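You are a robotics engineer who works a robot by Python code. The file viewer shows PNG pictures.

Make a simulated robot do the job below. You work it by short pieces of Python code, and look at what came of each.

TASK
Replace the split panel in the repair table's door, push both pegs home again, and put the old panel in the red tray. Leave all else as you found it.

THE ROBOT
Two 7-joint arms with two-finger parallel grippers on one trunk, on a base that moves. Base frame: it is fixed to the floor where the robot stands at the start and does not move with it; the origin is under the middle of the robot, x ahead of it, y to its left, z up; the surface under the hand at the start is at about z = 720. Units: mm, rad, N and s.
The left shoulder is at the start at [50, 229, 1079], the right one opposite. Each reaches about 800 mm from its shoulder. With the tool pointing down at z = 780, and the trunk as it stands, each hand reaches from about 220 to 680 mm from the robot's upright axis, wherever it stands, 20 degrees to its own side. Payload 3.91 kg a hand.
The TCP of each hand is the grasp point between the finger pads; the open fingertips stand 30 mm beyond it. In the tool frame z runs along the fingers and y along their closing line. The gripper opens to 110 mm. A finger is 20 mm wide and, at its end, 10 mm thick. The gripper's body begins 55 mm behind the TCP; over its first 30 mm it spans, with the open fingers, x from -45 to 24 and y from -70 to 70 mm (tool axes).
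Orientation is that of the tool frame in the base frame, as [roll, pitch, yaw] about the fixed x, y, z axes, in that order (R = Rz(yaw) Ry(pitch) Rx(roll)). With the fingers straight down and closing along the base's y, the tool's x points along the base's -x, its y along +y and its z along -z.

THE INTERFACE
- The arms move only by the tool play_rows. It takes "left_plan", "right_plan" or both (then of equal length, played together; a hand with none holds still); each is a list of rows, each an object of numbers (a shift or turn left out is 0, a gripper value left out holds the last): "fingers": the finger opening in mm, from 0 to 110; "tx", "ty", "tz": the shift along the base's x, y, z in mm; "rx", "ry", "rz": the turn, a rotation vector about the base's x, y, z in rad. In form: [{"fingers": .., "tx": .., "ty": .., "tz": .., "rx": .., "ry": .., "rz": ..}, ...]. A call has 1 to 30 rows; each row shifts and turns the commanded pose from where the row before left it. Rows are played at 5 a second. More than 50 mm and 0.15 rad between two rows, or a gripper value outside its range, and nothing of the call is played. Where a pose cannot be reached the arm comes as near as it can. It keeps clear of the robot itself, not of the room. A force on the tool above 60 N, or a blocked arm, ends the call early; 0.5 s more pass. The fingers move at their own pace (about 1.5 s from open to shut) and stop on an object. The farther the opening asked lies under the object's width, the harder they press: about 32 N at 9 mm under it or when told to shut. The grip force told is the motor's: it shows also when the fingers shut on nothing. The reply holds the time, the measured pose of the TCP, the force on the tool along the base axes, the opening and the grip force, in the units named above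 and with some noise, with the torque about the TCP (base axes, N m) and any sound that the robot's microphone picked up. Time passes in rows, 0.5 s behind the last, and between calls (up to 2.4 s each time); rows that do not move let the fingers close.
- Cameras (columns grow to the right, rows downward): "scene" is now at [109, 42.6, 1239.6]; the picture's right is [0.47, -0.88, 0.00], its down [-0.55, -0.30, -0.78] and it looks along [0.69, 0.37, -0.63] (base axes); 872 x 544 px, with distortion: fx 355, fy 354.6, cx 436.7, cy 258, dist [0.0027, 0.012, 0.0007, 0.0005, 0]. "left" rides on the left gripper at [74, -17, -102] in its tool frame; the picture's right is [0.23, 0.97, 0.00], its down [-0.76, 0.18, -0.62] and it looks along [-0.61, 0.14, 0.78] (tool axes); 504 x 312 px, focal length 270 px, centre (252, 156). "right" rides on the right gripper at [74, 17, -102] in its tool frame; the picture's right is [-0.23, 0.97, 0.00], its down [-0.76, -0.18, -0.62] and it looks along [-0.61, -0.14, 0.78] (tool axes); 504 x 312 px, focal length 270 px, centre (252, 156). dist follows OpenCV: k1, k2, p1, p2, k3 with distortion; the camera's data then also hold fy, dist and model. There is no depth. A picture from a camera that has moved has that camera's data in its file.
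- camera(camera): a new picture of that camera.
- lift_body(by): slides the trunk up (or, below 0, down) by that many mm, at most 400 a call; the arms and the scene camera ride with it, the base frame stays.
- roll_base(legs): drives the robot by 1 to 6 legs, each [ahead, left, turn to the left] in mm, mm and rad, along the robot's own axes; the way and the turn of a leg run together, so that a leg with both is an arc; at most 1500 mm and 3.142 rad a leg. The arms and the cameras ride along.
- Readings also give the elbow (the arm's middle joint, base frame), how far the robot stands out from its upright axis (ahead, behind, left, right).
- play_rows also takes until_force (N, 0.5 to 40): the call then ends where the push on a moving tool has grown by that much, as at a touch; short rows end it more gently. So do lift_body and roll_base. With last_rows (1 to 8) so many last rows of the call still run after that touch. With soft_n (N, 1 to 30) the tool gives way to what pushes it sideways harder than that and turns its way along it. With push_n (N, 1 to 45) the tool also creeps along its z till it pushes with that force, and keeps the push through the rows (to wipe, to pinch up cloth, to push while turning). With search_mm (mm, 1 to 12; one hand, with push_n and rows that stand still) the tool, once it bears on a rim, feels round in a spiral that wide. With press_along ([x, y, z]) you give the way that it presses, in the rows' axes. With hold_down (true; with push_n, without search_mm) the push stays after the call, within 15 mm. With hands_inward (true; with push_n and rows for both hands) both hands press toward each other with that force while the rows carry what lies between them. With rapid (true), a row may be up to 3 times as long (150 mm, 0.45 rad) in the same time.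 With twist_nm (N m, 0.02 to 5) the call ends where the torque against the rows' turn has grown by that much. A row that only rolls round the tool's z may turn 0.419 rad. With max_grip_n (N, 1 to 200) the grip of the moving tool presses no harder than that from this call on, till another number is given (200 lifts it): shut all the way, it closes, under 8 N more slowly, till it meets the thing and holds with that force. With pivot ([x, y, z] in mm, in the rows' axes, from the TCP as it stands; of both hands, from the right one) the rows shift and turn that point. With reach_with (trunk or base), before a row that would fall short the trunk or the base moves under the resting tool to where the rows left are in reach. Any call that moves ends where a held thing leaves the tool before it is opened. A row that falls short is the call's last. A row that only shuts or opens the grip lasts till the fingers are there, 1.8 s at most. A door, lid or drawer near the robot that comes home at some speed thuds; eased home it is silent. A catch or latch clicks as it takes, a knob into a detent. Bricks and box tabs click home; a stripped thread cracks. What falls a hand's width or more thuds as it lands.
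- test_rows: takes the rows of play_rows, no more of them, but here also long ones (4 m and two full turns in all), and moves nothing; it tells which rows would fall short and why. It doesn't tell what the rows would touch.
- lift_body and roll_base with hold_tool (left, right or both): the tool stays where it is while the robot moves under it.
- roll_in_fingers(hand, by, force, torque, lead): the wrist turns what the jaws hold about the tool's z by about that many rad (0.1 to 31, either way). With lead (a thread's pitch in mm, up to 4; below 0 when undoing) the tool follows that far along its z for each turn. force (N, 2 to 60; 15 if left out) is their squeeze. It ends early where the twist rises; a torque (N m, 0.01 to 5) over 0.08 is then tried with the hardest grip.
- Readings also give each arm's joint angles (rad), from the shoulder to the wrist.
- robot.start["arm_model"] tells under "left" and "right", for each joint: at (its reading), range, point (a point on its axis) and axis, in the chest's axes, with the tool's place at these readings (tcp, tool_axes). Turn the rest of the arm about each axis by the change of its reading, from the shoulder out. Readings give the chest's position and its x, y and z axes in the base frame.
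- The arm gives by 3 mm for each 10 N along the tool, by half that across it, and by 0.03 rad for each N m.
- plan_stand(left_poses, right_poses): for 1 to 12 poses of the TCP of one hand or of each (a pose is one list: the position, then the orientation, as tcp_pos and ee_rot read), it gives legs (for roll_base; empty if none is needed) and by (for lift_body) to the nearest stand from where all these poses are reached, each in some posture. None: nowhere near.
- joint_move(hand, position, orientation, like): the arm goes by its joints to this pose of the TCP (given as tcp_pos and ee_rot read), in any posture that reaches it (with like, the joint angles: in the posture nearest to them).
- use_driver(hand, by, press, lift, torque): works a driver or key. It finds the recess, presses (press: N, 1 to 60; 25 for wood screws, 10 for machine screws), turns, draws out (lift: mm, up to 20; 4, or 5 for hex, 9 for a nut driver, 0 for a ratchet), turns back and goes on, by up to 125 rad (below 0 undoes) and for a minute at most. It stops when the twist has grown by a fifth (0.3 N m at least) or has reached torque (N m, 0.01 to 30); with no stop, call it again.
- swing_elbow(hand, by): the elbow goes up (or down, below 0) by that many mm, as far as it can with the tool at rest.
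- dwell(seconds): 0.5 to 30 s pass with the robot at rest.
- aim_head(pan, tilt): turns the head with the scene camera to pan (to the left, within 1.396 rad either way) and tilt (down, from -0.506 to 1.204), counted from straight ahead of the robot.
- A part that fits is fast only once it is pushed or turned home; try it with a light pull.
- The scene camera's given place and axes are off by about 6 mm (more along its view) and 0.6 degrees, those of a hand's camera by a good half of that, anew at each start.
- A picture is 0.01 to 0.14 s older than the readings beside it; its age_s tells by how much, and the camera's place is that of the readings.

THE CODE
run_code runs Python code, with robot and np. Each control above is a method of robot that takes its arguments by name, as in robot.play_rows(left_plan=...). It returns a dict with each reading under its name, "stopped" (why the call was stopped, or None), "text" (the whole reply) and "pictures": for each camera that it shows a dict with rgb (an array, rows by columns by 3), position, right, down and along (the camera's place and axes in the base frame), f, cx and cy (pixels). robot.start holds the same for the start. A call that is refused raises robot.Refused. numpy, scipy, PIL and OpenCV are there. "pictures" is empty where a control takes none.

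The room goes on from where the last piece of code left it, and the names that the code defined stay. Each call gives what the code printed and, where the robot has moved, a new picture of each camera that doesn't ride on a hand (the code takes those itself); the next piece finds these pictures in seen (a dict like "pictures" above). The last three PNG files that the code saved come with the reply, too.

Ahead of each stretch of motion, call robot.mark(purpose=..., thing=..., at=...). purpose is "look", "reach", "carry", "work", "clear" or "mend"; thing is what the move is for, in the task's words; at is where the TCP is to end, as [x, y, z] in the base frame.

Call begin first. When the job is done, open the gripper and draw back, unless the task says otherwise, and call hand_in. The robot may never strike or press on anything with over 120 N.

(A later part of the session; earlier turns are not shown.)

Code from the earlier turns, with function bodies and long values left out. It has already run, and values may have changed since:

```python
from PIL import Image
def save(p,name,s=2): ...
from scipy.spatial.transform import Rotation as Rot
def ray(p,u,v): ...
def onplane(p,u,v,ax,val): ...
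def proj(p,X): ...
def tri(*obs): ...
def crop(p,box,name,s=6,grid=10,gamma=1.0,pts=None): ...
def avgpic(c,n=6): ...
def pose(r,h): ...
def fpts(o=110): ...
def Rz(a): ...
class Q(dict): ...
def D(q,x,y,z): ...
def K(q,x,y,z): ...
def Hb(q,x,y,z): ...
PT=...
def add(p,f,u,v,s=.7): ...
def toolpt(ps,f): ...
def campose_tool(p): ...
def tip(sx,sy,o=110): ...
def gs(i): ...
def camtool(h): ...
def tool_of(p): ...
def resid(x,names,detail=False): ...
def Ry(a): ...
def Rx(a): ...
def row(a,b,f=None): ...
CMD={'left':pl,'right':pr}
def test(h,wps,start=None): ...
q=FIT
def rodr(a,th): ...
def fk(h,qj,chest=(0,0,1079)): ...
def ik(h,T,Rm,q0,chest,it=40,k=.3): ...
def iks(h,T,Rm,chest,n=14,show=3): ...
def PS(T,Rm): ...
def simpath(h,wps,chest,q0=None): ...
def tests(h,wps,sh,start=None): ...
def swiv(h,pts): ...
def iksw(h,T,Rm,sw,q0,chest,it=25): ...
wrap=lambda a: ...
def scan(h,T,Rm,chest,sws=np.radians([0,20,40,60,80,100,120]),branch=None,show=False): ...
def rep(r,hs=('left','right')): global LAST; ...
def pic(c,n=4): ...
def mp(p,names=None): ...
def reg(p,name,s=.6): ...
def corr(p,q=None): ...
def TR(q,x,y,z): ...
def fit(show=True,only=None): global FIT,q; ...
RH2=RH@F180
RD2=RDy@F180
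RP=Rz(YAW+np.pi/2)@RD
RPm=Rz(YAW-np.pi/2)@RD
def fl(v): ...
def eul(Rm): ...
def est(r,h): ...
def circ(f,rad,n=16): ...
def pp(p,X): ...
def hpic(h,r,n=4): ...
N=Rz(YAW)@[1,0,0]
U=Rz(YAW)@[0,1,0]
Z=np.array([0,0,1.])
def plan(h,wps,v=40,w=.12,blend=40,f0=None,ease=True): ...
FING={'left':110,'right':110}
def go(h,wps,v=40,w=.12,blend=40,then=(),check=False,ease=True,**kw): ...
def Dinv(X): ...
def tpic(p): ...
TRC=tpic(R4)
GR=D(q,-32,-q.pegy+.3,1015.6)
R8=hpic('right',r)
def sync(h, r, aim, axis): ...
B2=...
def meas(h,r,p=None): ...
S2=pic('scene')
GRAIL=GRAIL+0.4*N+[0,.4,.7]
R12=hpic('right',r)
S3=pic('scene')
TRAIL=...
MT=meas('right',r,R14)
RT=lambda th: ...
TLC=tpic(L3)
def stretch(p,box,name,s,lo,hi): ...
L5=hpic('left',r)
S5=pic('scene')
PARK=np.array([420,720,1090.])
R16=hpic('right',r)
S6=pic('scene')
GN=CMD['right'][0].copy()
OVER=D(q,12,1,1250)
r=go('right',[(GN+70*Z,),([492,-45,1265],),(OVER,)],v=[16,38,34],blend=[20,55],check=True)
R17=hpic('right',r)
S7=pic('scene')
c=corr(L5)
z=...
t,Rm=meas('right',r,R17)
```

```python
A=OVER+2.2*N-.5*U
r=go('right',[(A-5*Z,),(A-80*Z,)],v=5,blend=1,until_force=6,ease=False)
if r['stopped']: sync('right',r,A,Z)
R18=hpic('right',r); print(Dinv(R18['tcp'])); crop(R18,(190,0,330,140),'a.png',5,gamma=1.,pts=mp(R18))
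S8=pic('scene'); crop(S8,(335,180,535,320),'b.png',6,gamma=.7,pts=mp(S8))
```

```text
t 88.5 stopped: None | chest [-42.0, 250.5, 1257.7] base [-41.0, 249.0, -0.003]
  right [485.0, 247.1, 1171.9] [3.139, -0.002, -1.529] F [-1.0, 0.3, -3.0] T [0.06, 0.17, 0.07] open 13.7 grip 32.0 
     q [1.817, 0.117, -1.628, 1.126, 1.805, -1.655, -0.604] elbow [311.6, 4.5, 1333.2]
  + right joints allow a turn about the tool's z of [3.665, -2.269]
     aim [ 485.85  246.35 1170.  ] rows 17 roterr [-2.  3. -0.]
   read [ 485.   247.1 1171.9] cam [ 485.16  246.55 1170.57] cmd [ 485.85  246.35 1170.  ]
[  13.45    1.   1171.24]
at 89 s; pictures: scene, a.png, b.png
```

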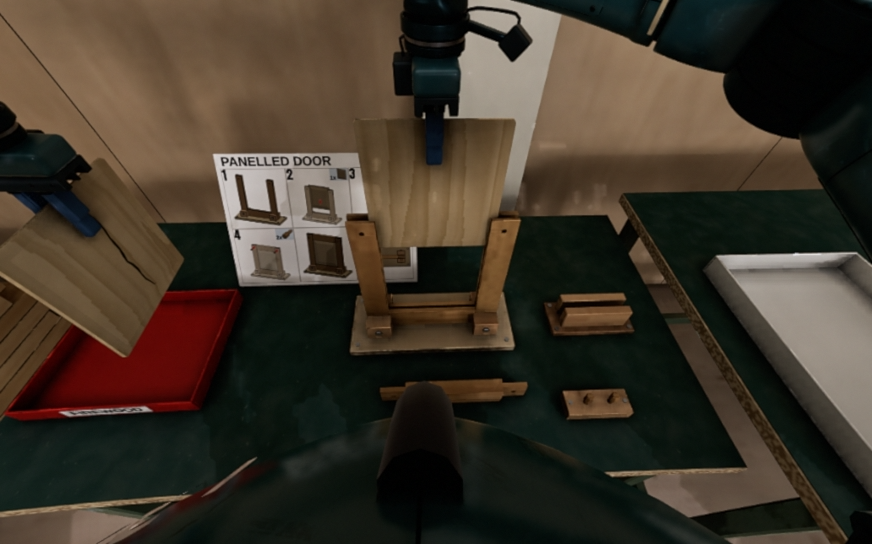

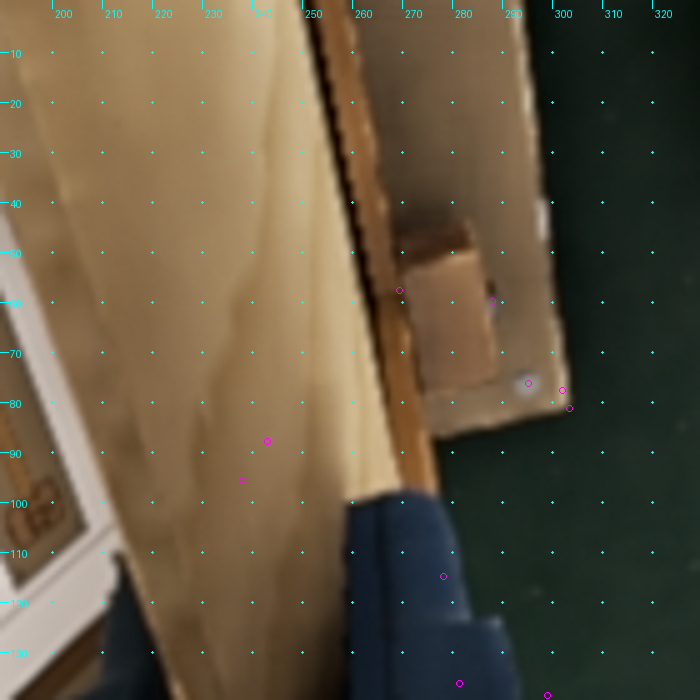

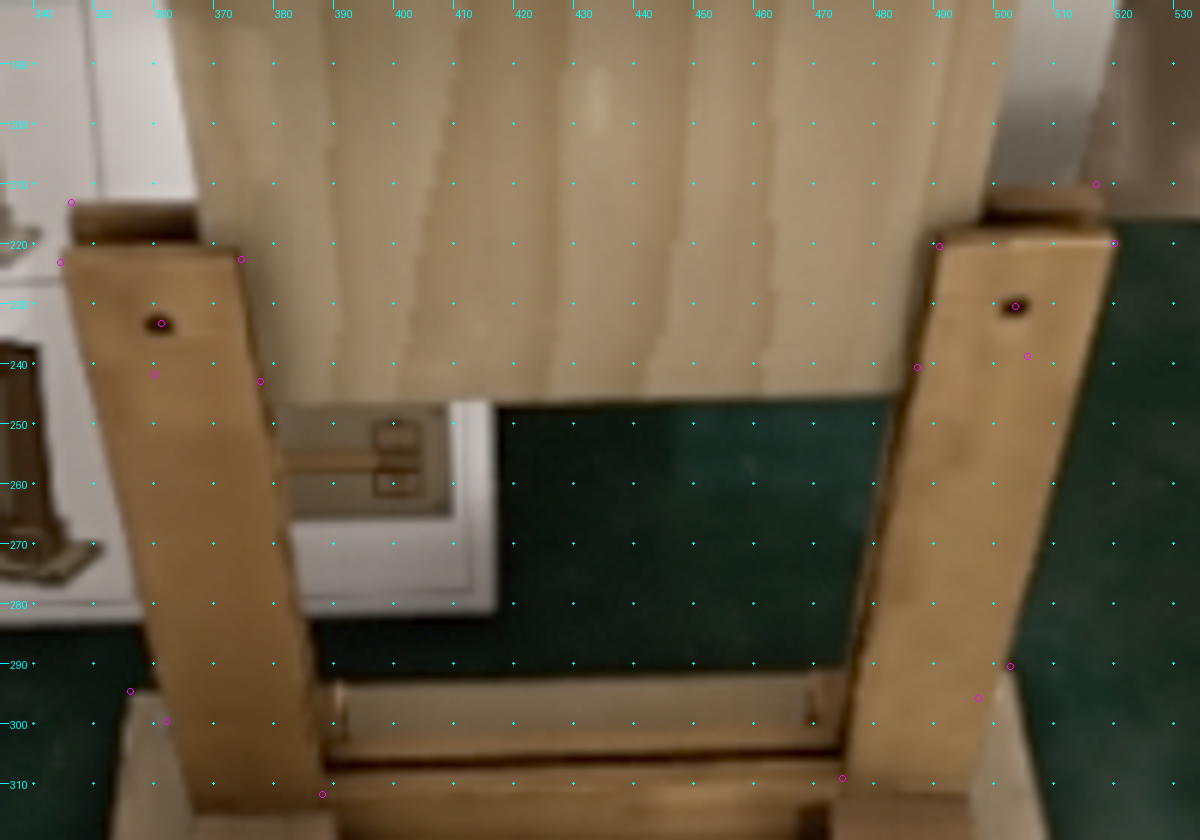

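```python
A=A-.9*N; A[2]=998
r=go('right',[(A,)],v=18,check=True)
assert not r['stopped'] and np.linalg.norm(r['right_force'])<15
r=go('right',[(A-26*Z,)],v=4,until_force=7,ease=False)
if r['stopped']: sync('right',r,A,Z)
R19=hpic('right',r); print(Dinv(R19['tcp']))
S9=pic('scene'); crop(S9,(335,180,535,320),'b.png',6,gamma=.7,pts=mp(S9)); crop(S3,(335,180,535,320),'c.png',6,gamma=.7,pts=mp(S3))
```

```text
t 91.3 stopped: None | chest [-42.0, 250.5, 1257.3] base [-41.0, 249.0, -0.003]
  right [484.2, 249.0, 998.0] [-3.14, -0.007, -1.529] F [-0.5, -0.6, -3.3] T [-0.03, 0.04, -0.03] open 13.7 grip 31.9 
     q [1.532, 0.12, -1.754, 1.168, 1.607, -1.388, -0.567] elbow [318.2, 2.8, 1241.4]
  + right joints allow a turn about the tool's z of [3.491, -2.443]
     aim [484.95 246.32 998.  ] rows 12 roterr [-7. -2. -0.]
t 93.5 stopped: stopped in row 7 (right hand): the force on the tool changed by as much as was asked; the commanded pose now lies on the row's line, as far along as the tool got | chest [-40.6, 252.2, 1260.8] base [-40.9, 249.0, -0.003]
  right [484.4, 246.3, 977.3] [3.141, 0.0, -1.53] F [-0.6, 2.8, -0.7] T [0.02, -0.04, 0.0] open 13.7 grip 32.5 
     q [1.499, 0.113, -1.78, 1.147, 1.595, -1.344, -0.578] elbow [317.2, 7.3, 1233.4]
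  + right joints allow a turn about the tool's z of [3.491, -2.269]
  + stopped in row 7 (right hand) the force on the tool changed by as much as was asked; the commanded pose now lies on the row's line, as far along as the tool got
     aim [484.95 246.32 972.  ] rows 7 roterr [-0.  1. -1.]
   read [484.4 246.3 977.3] cam [483.55 246.81 977.88] cmd [484.95 246.32 977.59]
[ 12.34   0.78 977.59]
at 94 s; pictures: scene, b.png, c.png
```

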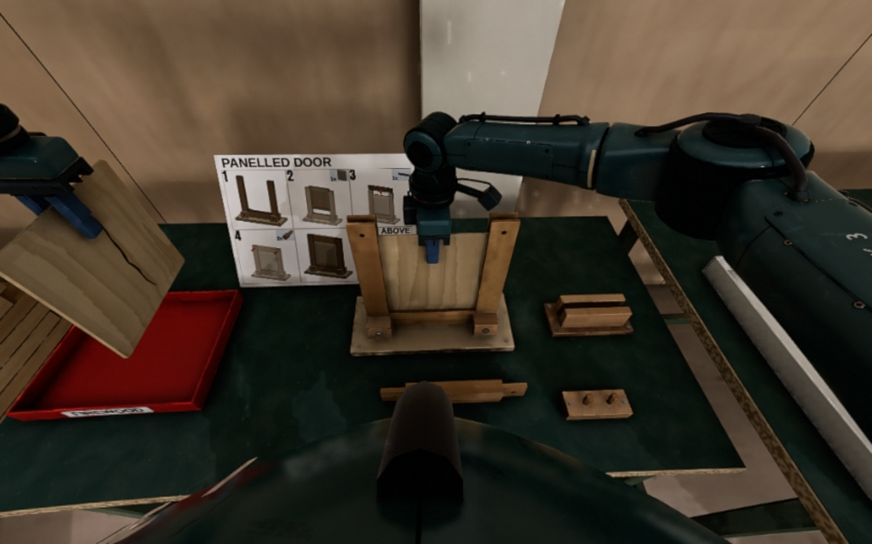

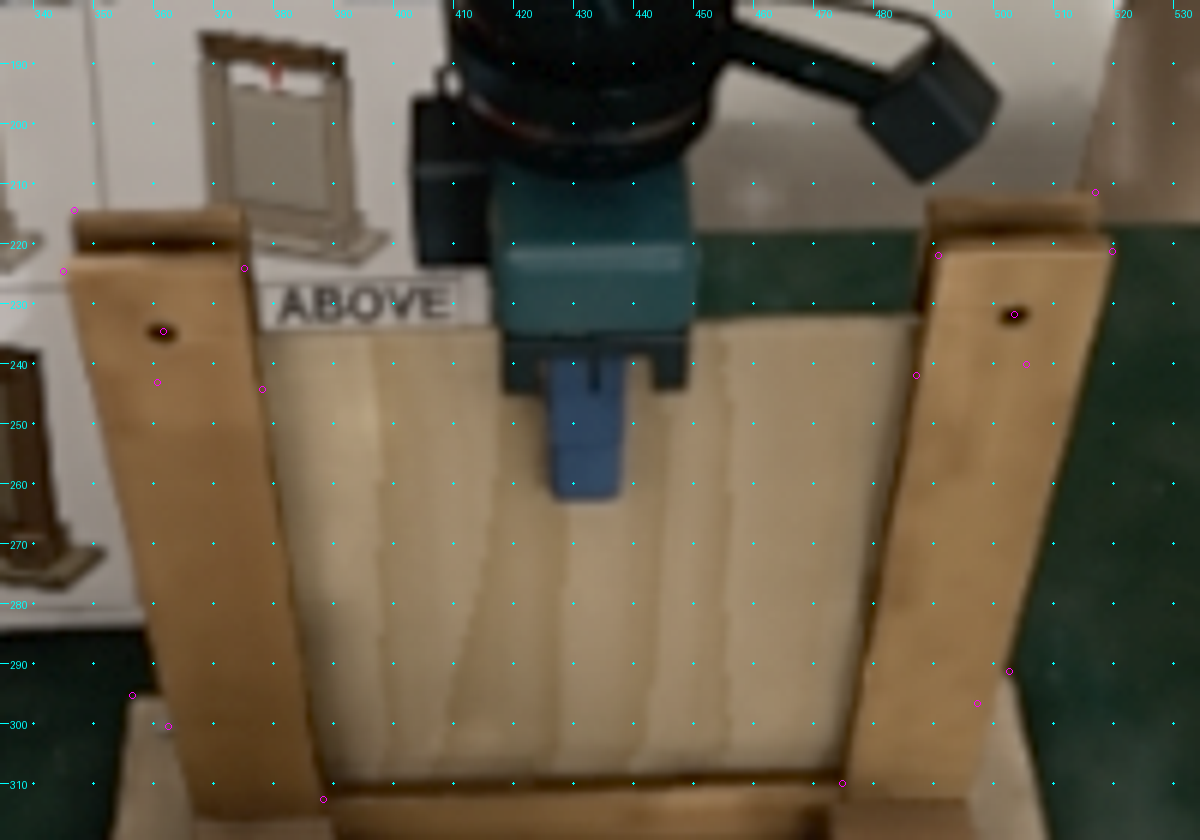

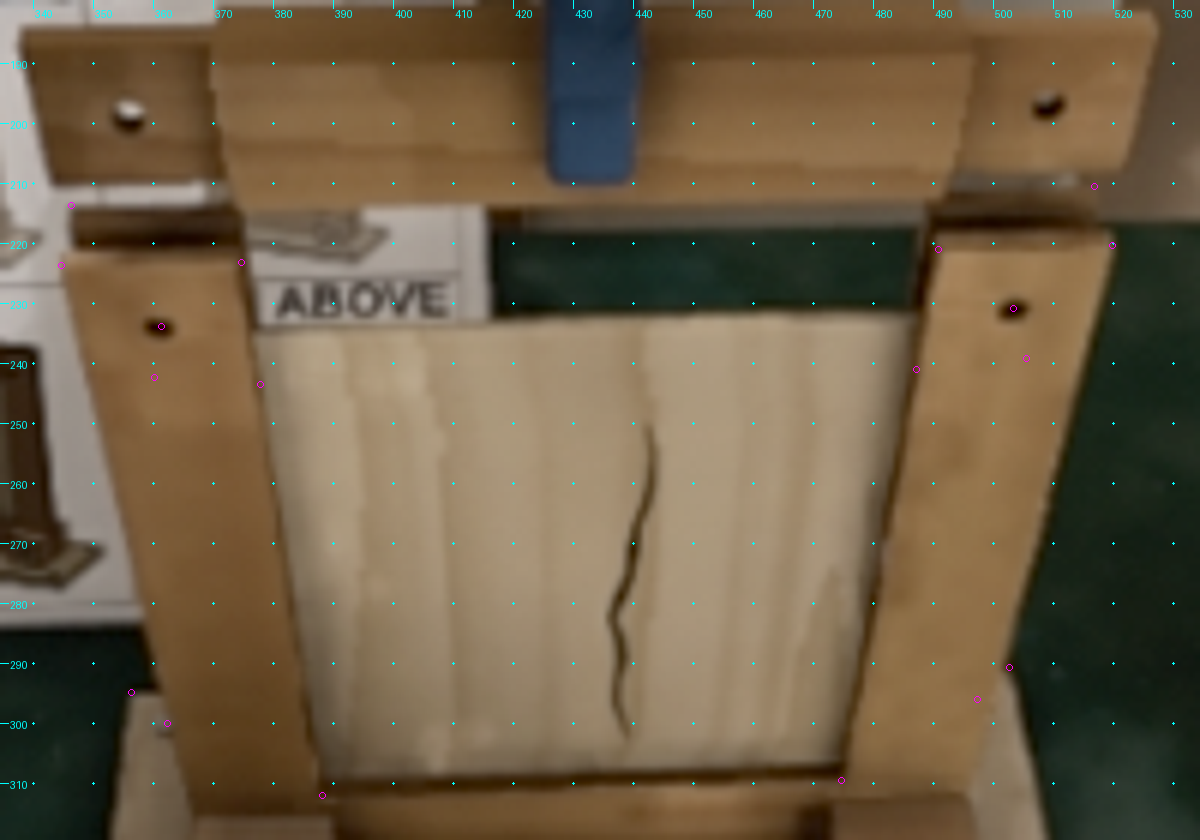

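```python
A=CMD['right'][0].copy()
robot.mark(purpose='clear',thing='new panel',at=fl(A+75*Z))
r=robot.play_rows(right_plan=[{'fingers':22},{'fingers':34}]); FING['right']=34
robot.mark(purpose='reach',thing='top rail of the door',at=fl(TRAIL))
r=go('right',[(A+85*Z,None,44),([368,230,1055],),(TRAIL+55*Z,),(TRAIL,None,40)],v=[20,36,40,16],blend=[22,55,20],then=[{'fingers':0},{},{}],check=True)
R20=hpic('right',r); m=meas('right',r,R20); print(m[0]-MT[0],Rot.from_matrix(m[1]@MT[1].T).as_rotvec()*1000)
crop(R20,(100,0,400,200),'a.png',4,gamma=.8)
```

```text
t 99.7 stopped: None | chest [-40.6, 251.9, 1260.5] base [-41.0, 249.0, -0.003]
  right [324.6, 205.2, 763.3] [3.139, -0.002, -1.53] F [0.4, 0.2, 0.5] T [-0.01, 0.03, 0.0] open 23.4 grip 32.1 
     q [1.148, 0.243, -2.07, 1.48, 1.14, -0.983, -0.138] elbow [283.7, -37.5, 1124.7]
  + left_mean force [0.17, -0.01, -2.77]
  + right_mean force [-0.36, 0.33, -0.44]
  + right joints allow a turn about the tool's z of [4.014, -2.967]
     aim [325.   205.   763.76] rows 22 roterr [-2.  3. -1.]
   read [324.6 205.2 763.3] cam [323.66 205.62 764.34] cmd [325.   205.   763.76]
[0.52 0.27 0.07] [2.78 1.42 1.65]
at 100 s; pictures: scene, a.png
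```

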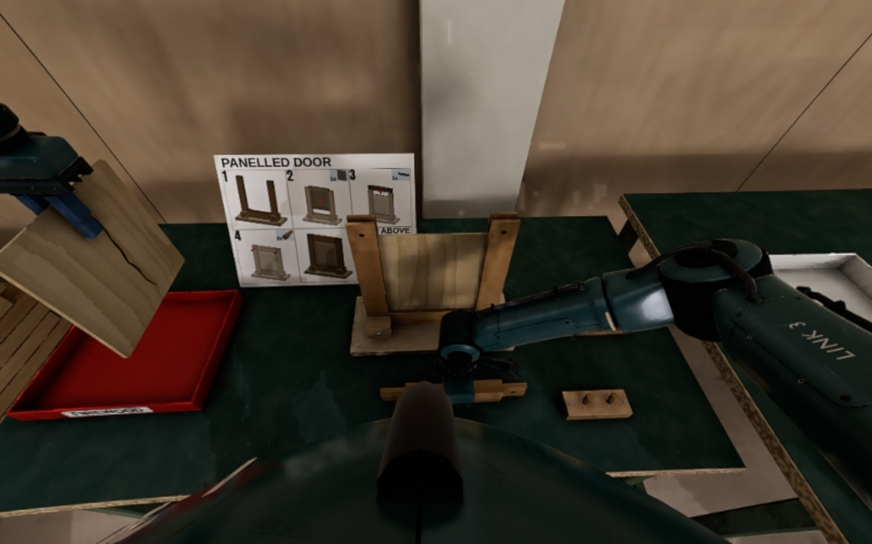

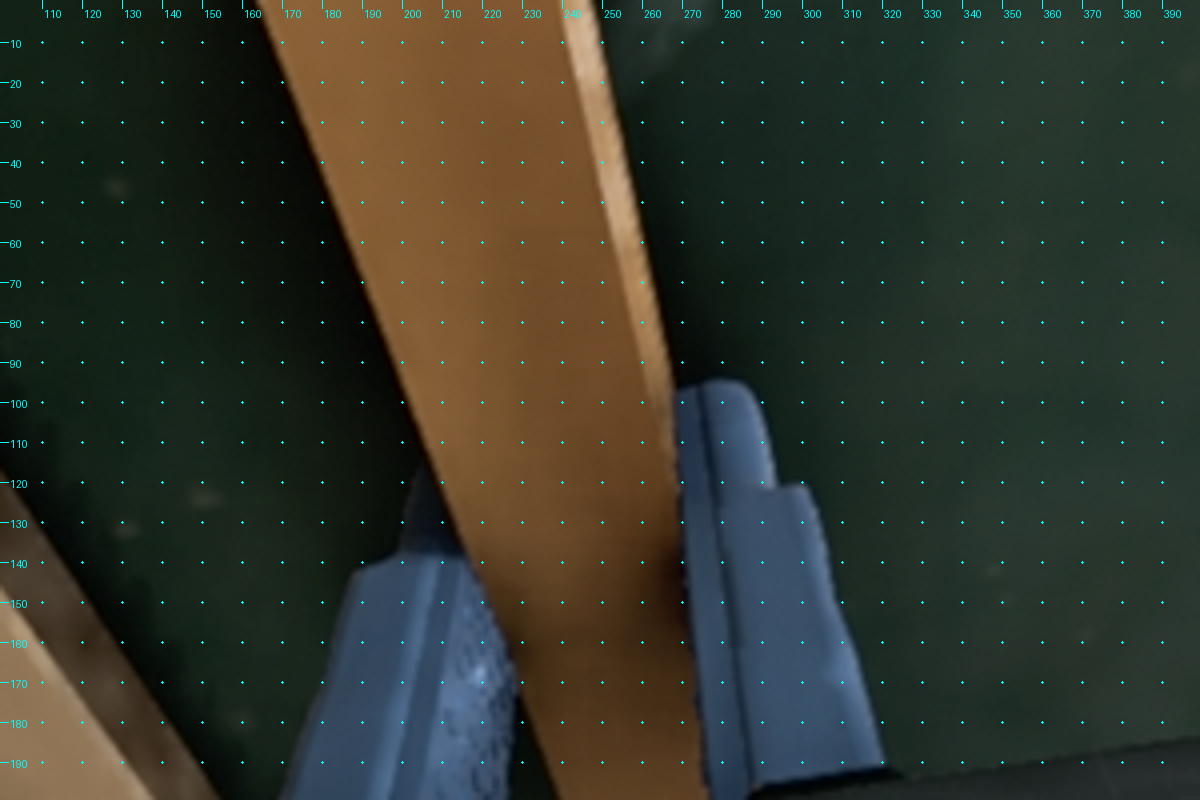

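```python
robot.mark(purpose='carry',thing='top rail of the door',at=fl(GRAIL))
r=go('right',[(TRAIL+30*Z,),([372,232,1115],),(GRAIL+80*Z,),(GRAIL+58*Z,)],v=[20,40,32,10],blend=[15,55,14],check=True)
R21=hpic('right',r); print(Dinv(R21['tcp']),Dinv(R12['tcp']))
S10=pic('scene'); crop(S10,(330,170,535,245),'a.png',8,gamma=.7,pts=mp(S10)); crop(S3,(330,170,535,245),'b.png',8,gamma=.7,pts=mp(S3))
def side(names,out):
    ims=[Image.open(n) for n in names]; W=sum(i.width for i in ims); o=Image.new('RGB',(W,ims[0].height)); x=0
    for i in ims: o.paste(i,(x,0)); x+=i.width
    o.save(out)
crop(R21,(235,20,315,110),'t1.jpg',9,gamma=.8,pts=mp(R21)); crop(R12,(235,20,315,110),'t2.jpg',9,gamma=.8,pts=mp(R12)); side(['t1.jpg','t2.jpg'],'c.png')
```

```text
t 103.6 stopped: None | chest [-40.5, 252.0, 1260.9] base [-41.0, 249.0, -0.003]
  right [482.6, 245.2, 1090.5] [3.139, -0.002, -1.53] F [0.7, -0.8, -2.3] T [0.0, 0.04, -0.01] open 23.4 grip 32.0 
     q [1.677, 0.147, -1.677, 1.208, 1.7, -1.527, -0.562] elbow [319.3, -2.1, 1292.6]
  + right joints allow a turn about the tool's z of [3.665, -2.443]
     aim [ 483.59  246.16 1093.7 ] rows 17 roterr [-2.  3. -1.]
   read [ 482.6  245.2 1090.5] cam [ 481.55  244.11 1091.24] cmd [ 483.59  246.16 1093.7 ]
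[  10.36   -1.04 1090.87] [  12.31    0.76 1099.32]
at 104 s; pictures: scene, a.png, b.png, c.png
```

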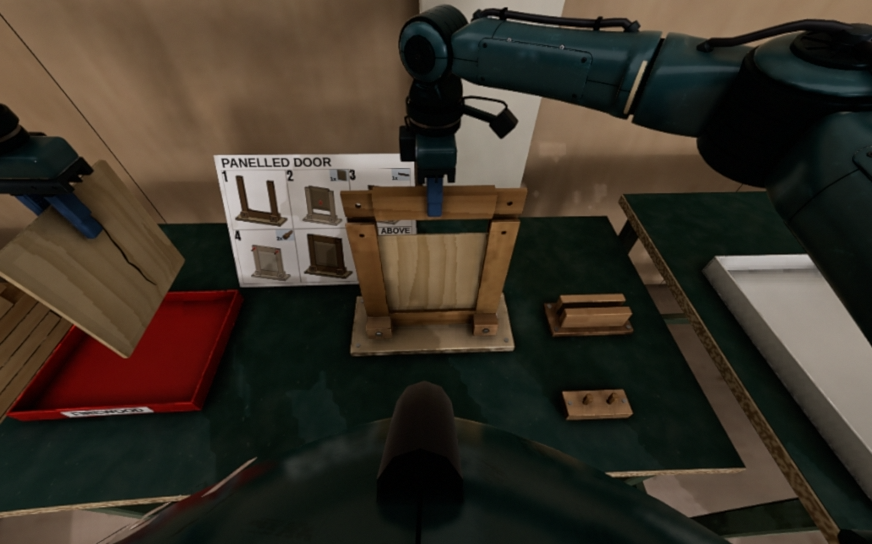

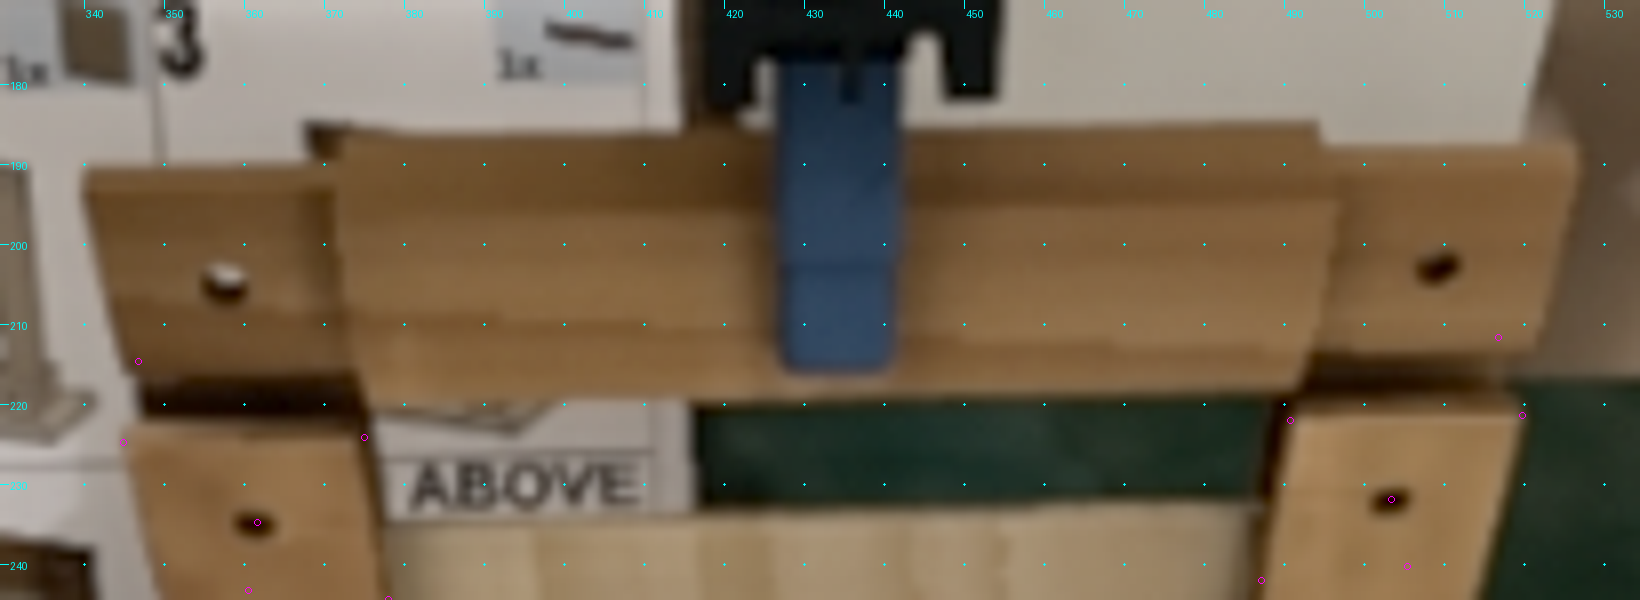

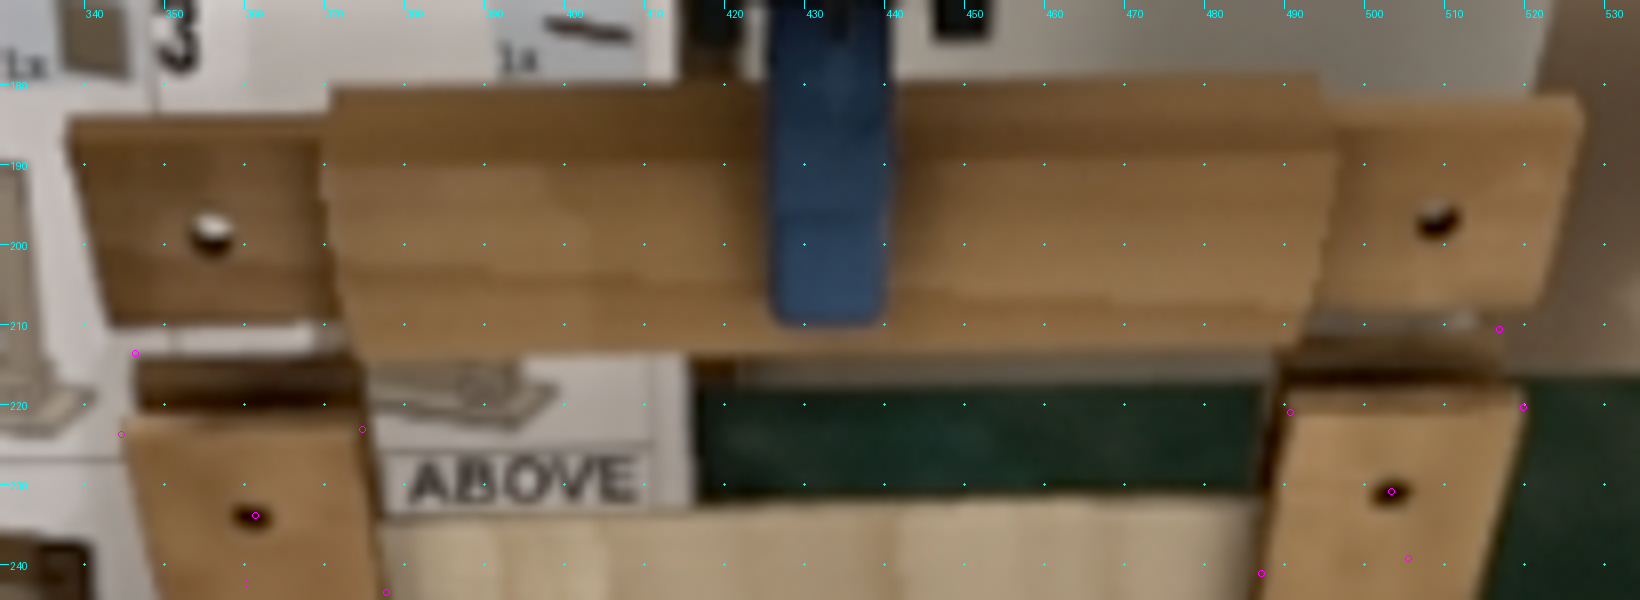

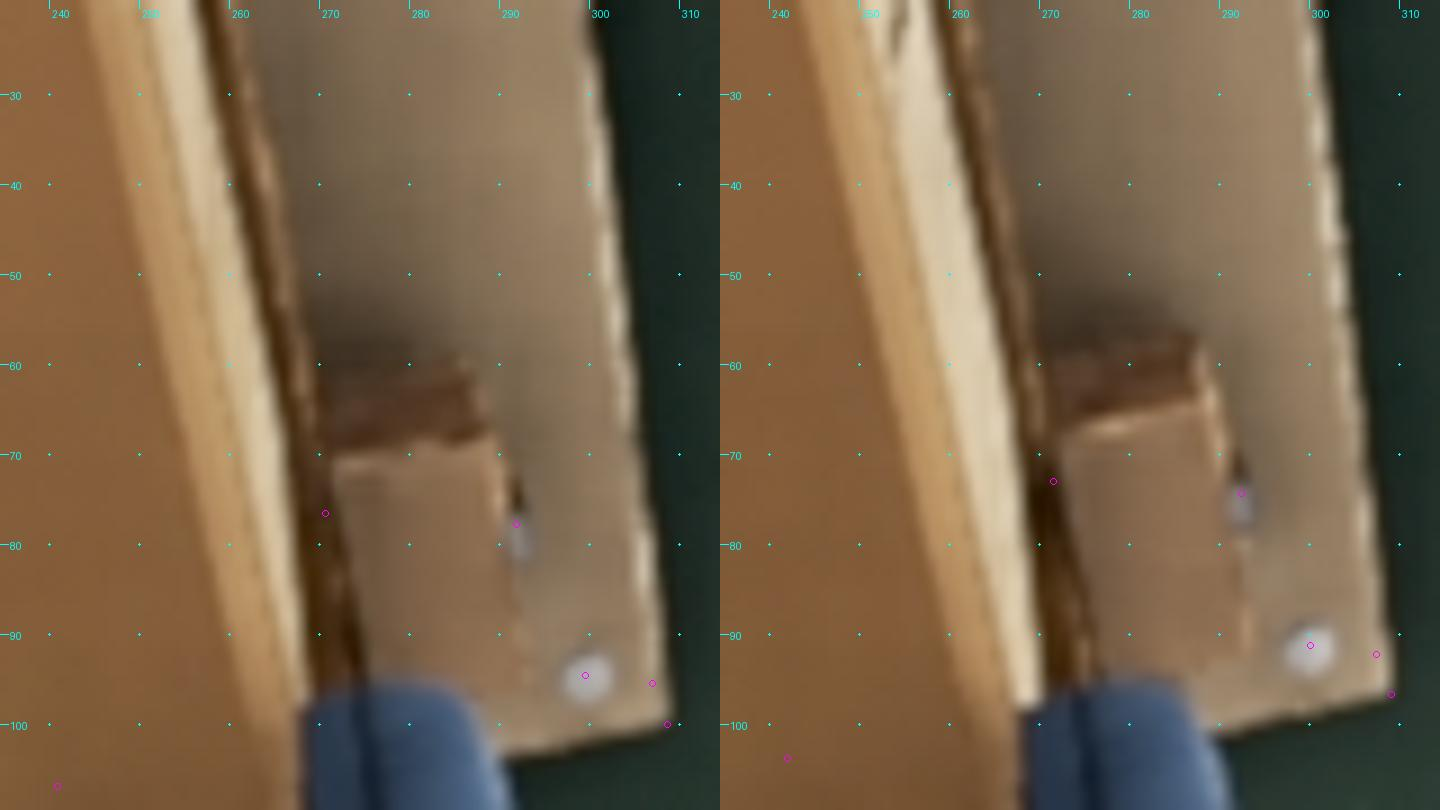

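```python
A=CMD['right'][0]+1.8*N+1.2*U
r=go('right',[(A-2*Z,),(A-58*Z,)],v=4,blend=.5,until_force=8,ease=False)
if r['stopped']: sync('right',r,A,Z)
R22=hpic('right',r); print(Dinv(R22['tcp']))
S11=pic('scene'); crop(S11,(330,170,535,255),'a.png',8,gamma=.7,pts=mp(S11))
crop(R22,(235,20,315,120),'b.png',8,gamma=.8,pts=mp(R22))
```

```text
t 105.7 stopped: stopped in row 8 (right hand): the force on the tool changed by as much as was asked; the commanded pose now lies on the row's line, as far along as the tool got | chest [-42.1, 251.7, 1262.3] base [-40.9, 249.0, -0.003]
  right [483.9, 248.0, 1068.4] [3.137, -0.011, -1.528] F [-1.5, -2.1, -3.1] T [-0.23, 0.09, 0.03] open 23.4 grip 32.1 
     q [1.637, 0.133, -1.688, 1.19, 1.67, -1.504, -0.564] elbow [317.4, 0.5, 1277.7]
  + right joints allow a turn about the tool's z of [3.491, -2.443]
  + stopped in row 8 (right hand) the force on the tool changed by as much as was asked; the commanded pose now lies on the row's line, as far along as the tool got
     aim [ 485.33  247.43 1035.7 ] rows 15 roterr [-11.   4.   1.]
   read [ 483.9  248.  1068.4] cam [ 483.89  247.41 1069.17] cmd [ 485.33  247.43 1068.79]
[  12.3     1.93 1068.79]
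at 106 s; pictures: scene, a.png, b.png
```

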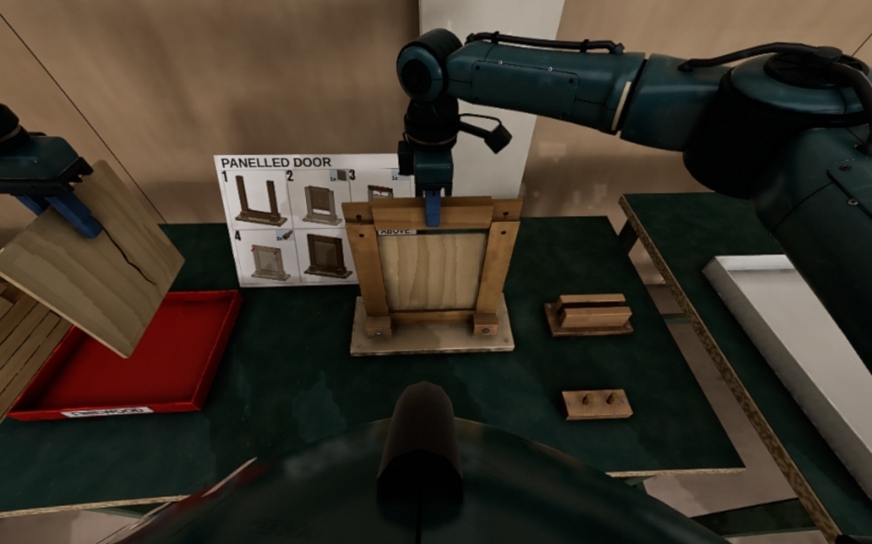

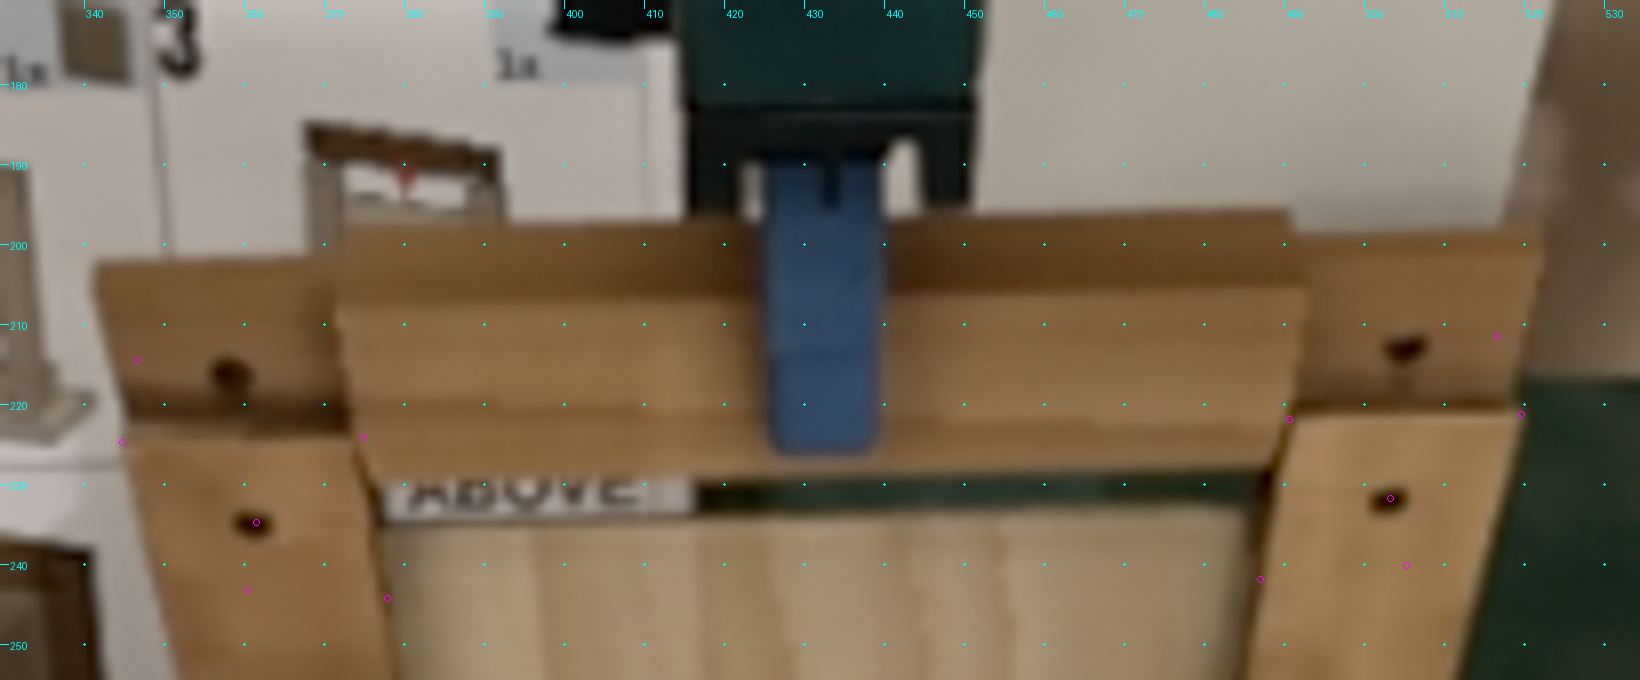

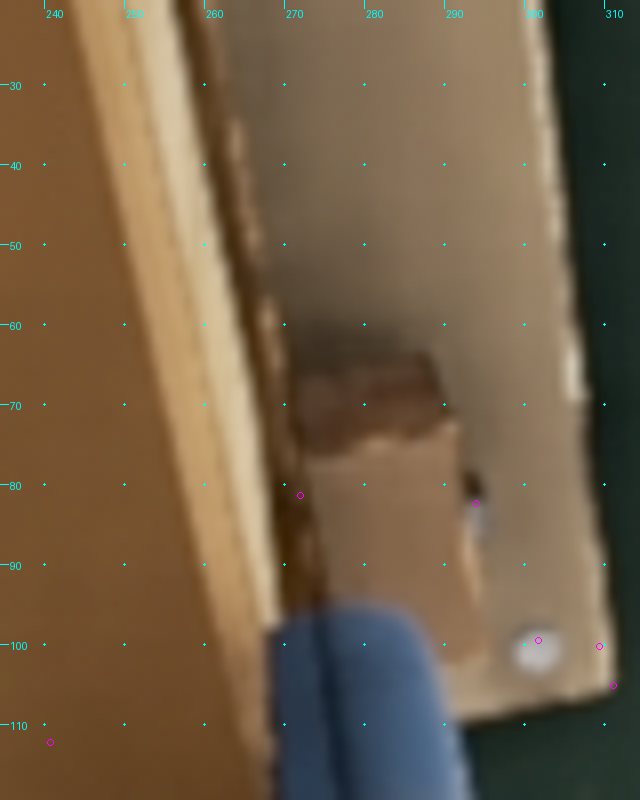

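```python
A=CMD['right'][0]-.4*N-1.0*U; RR=Rx(.004)@RP
robot.mark(purpose='work',thing='top rail of the door',at=fl([A[0],A[1],1037]))
r=go('right',[(A-2*Z,RR),(A-38*Z,)],v=4,blend=.5,until_force=14,ease=False)
if r['stopped']: sync('right',r,A,Z)
R22=hpic('right',r); print(Dinv(R22['tcp']))
S11=pic('scene'); crop(S11,(330,190,535,255),'a.png',8,gamma=.7); crop(S2,(330,190,535,255),'b.png',8,gamma=.7)
```

```text
t 108.0 stopped: None | chest [-42.6, 252.0, 1262.5] base [-40.9, 249.0, -0.003]
  right [483.2, 247.3, 1037.3] [-3.139, -0.001, -1.529] F [-0.1, 0.3, 8.0] T [-0.2, 0.01, 0.02] open 23.4 grip 31.8 
     q [1.578, 0.138, -1.703, 1.194, 1.623, -1.45, -0.56] elbow [319.5, -2.6, 1261.2]
  + right joints allow a turn about the tool's z of [3.491, -2.443]
     aim [ 484.98  246.42 1030.79] rows 10 roterr [-5. -3. -0.]
   read [ 483.2  247.3 1037.3] cam [ 483.37  247.37 1036.35] cmd [ 484.98  246.42 1030.79]
[  11.68    1.59 1036.82]
at 108 s; pictures: scene, a.png, b.png
```

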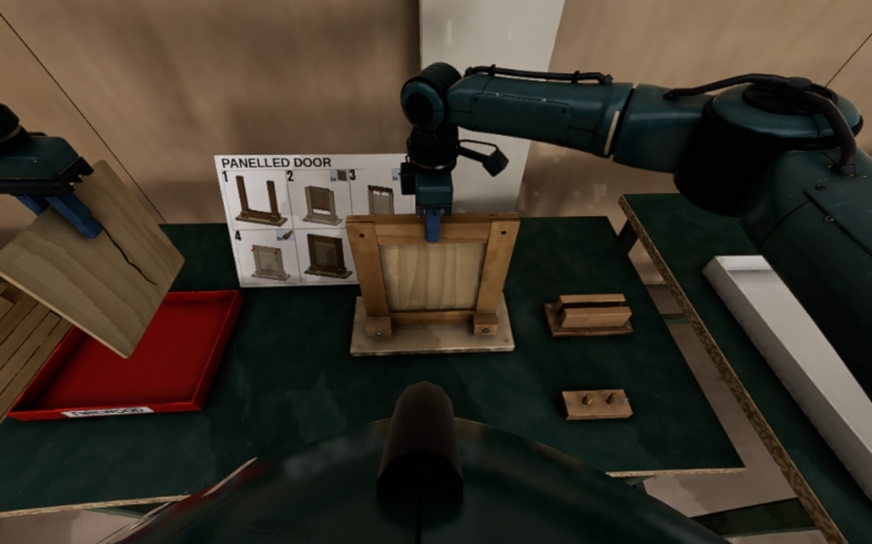

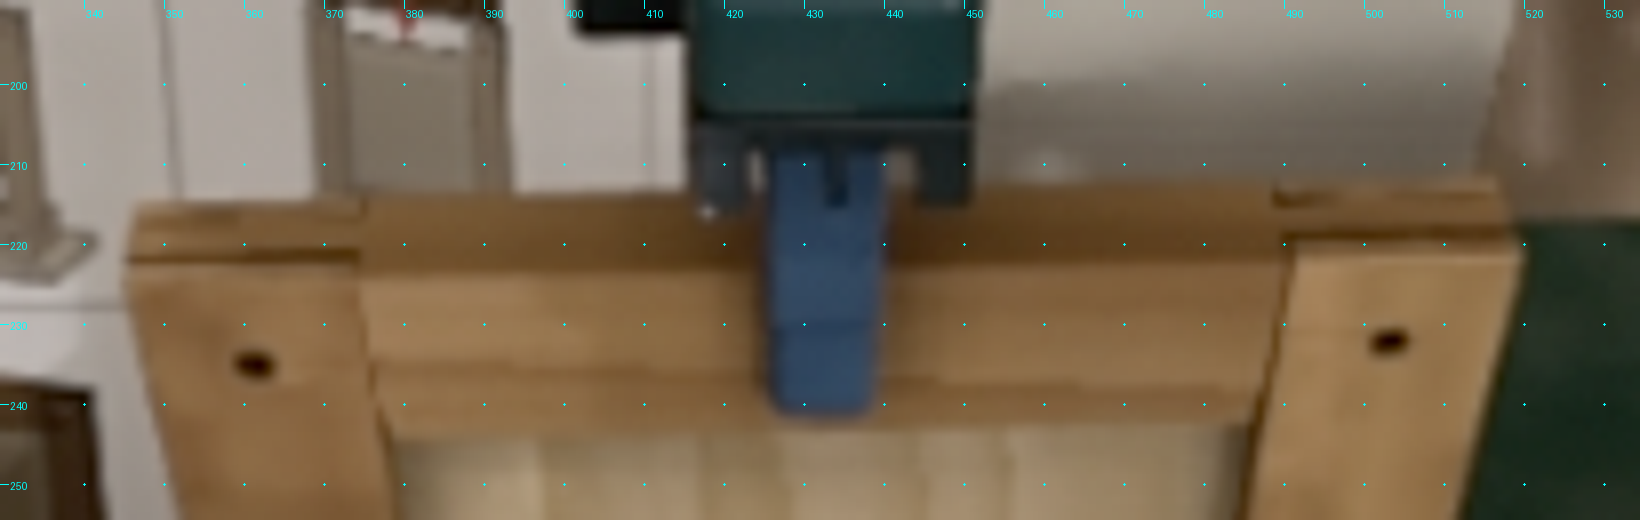

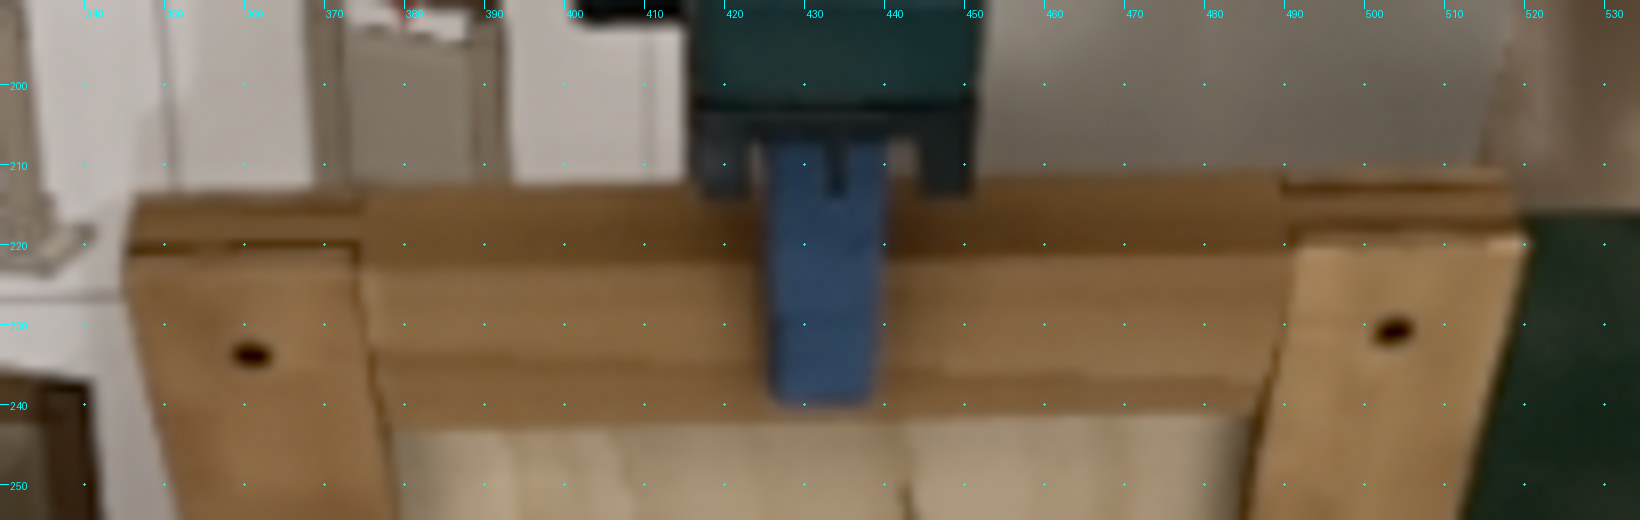

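```python
A=CMD['right'][0].copy(); A[2]=1033; CMD['right']=(A.copy(),CMD['right'][1])
robot.mark(purpose='clear',thing='top rail of the door',at=fl(A+50*Z))
r=robot.play_rows(right_plan=[{'fingers':28,'tz':2},{'fingers':40}]); FING['right']=40; CMD['right']=(A+2*Z,CMD['right'][1])
robot.mark(purpose='reach',thing='right peg',at=fl(B2))
r=go('right',[(A+58*Z,RP),(D(q,-85,-55,1080),Rz(.2)@RP),(B2+[5,10,85],RD2,28),(B2+33*Z,)],v=[20,36,40,18],blend=[15,45,25],check=True)
R23=hpic('right',r); crop(R23,(150,50,310,160),'a.png',7,gamma=.7,pts=list(mp(R23))+list(pp(R23,[PT[k](q)+28.5*Z for k in('hole1','hole2')])))
```

```text
t 113.6 stopped: None | chest [-42.1, 252.0, 1262.3] base [-40.9, 249.0, -0.003]
  right [306.6, -83.1, 819.0] [3.141, -0.002, 0.04] F [0.1, 0.5, 0.0] T [-0.04, 0.01, 0.0] open 27.4 grip 0.1 
     q [1.283, 1.105, -2.098, 1.826, 1.161, -0.867, -2.274] elbow [151.2, -246.4, 1208.4]
  + right joints allow a turn about the tool's z of [5.411, -0.873]
     aim [308.09 -84.29 819.34] rows 22 roterr [-1. -2. -2.]
   read [306.6 -83.1 819. ] cam [307.01 -83.15 818.63] cmd [308.09 -84.29 819.34]
at 114 s; pictures: scene, a.png
```

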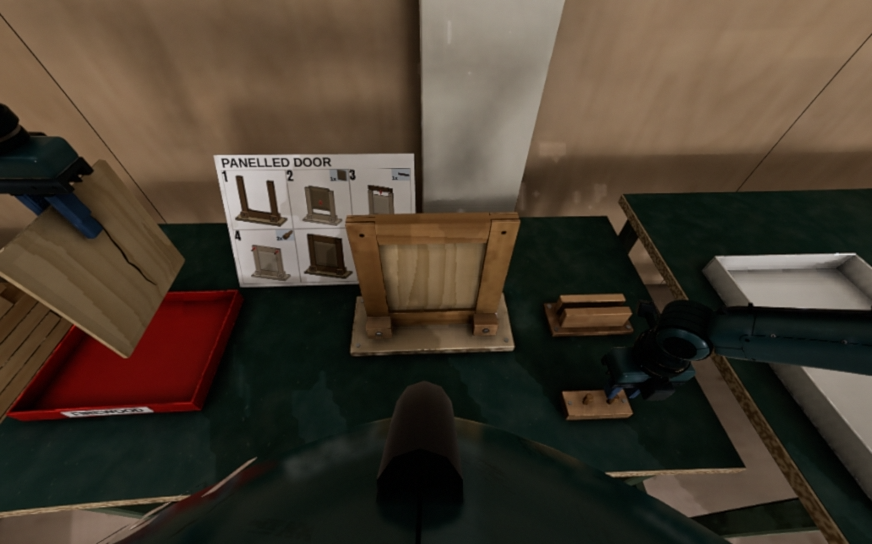

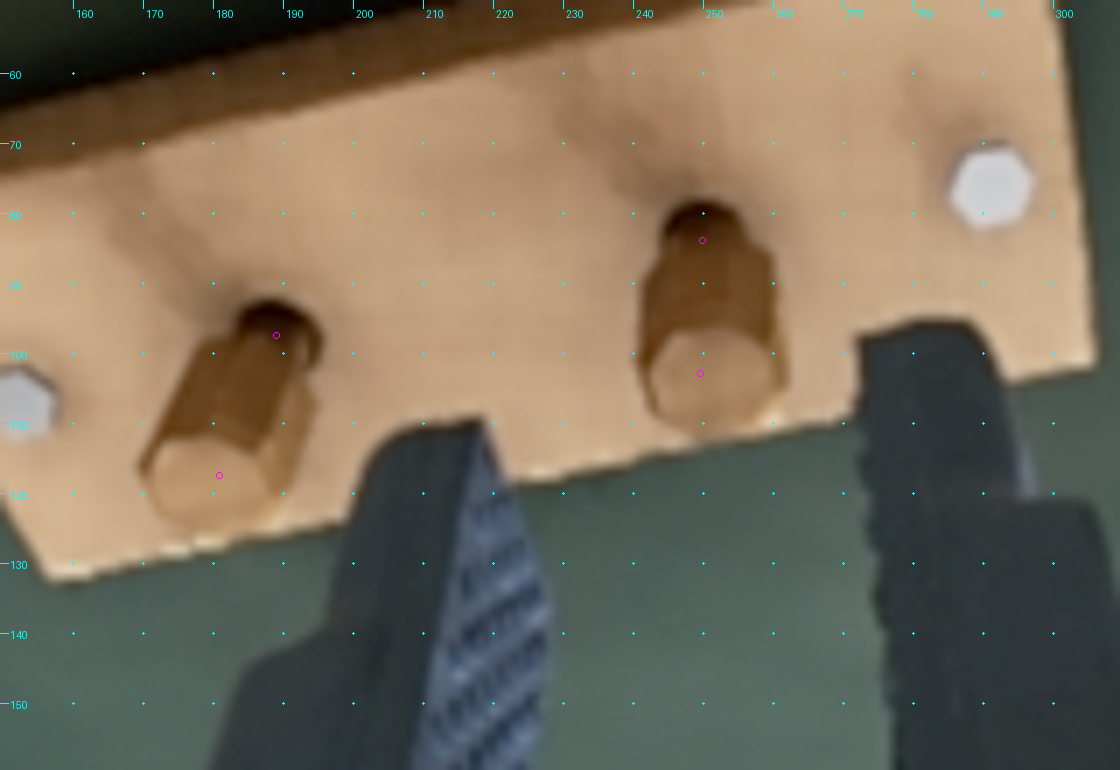

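```python
B2g=B2+[0,.3,.5]
r=go('right',[(B2g,)],v=13,then=[{'fingers':0},{},{}])
R24=hpic('right',r); crop(R24,(200,60,300,160),'t1.jpg',6,gamma=.7)
assert 10<r['right_opening']<14
robot.mark(purpose='carry',thing='right peg',at=fl(GR-45*N))
r=go('right',[(B2g+45*Z,),(GR-75*N-15*Z,Ry(.15)@RH2),(GR-45*N,RH2)],v=[14,40,16],blend=[14,30],check=True)
R25=hpic('right',r); crop(R25,(200,60,300,160),'t2.jpg',8,gamma=.8); crop(R8,(200,60,300,160),'t3.jpg',8,gamma=.8); side(['t2.jpg','t3.jpg'],'a.png'); side(['t1.jpg'],'b.png')
```

```text
t 115.9 stopped: None | chest [-42.1, 252.0, 1262.3] base [-41.0, 249.0, -0.003]
  right [308.2, -82.2, 785.0] [3.139, -0.001, 0.04] F [-0.3, -0.8, 0.2] T [0.03, -0.01, 0.03] open 11.9 grip 31.9 
     q [1.206, 1.037, -2.098, 1.726, 1.143, -0.798, -2.264] elbow [167.0, -237.2, 1190.2]
  + left_mean force [-0.19, -0.3, -2.66]
  + right_mean force [0.14, -0.42, 0.62]
  + right joints allow a turn about the tool's z of [5.411, -0.873]
     aim [308.09 -83.99 786.84] rows 8 roterr [-3. -1. -2.]
   read [308.2 -82.2 785. ] cam [308.19 -82.96 785.7 ] cmd [308.09 -83.99 786.84]
t 120.2 stopped: None | chest [-42.2, 252.0, 1262.3] base [-41.0, 249.0, -0.003]
  right [400.5, 130.7, 1014.7] [0.323, -1.569, 2.859] F [0.1, 0.0, -0.8] T [0.01, 0.03, 0.0] open 11.9 grip 31.9 
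     q [1.007, 0.679, -1.932, 2.117, -0.773, -1.607, -1.257] elbow [217.4, -155.6, 1122.7]
  + right joints allow a turn about the tool's z of [5.061, -2.269]
     aim [ 399.47  129.93 1015.6 ] rows 19 roterr [-0. -2. -2.]
   read [ 400.5  130.7 1014.7] cam [ 399.8   129.89 1016.27] cmd [ 399.47  129.93 1015.6 ]
at 120 s; pictures: scene, a.png, b.png
```

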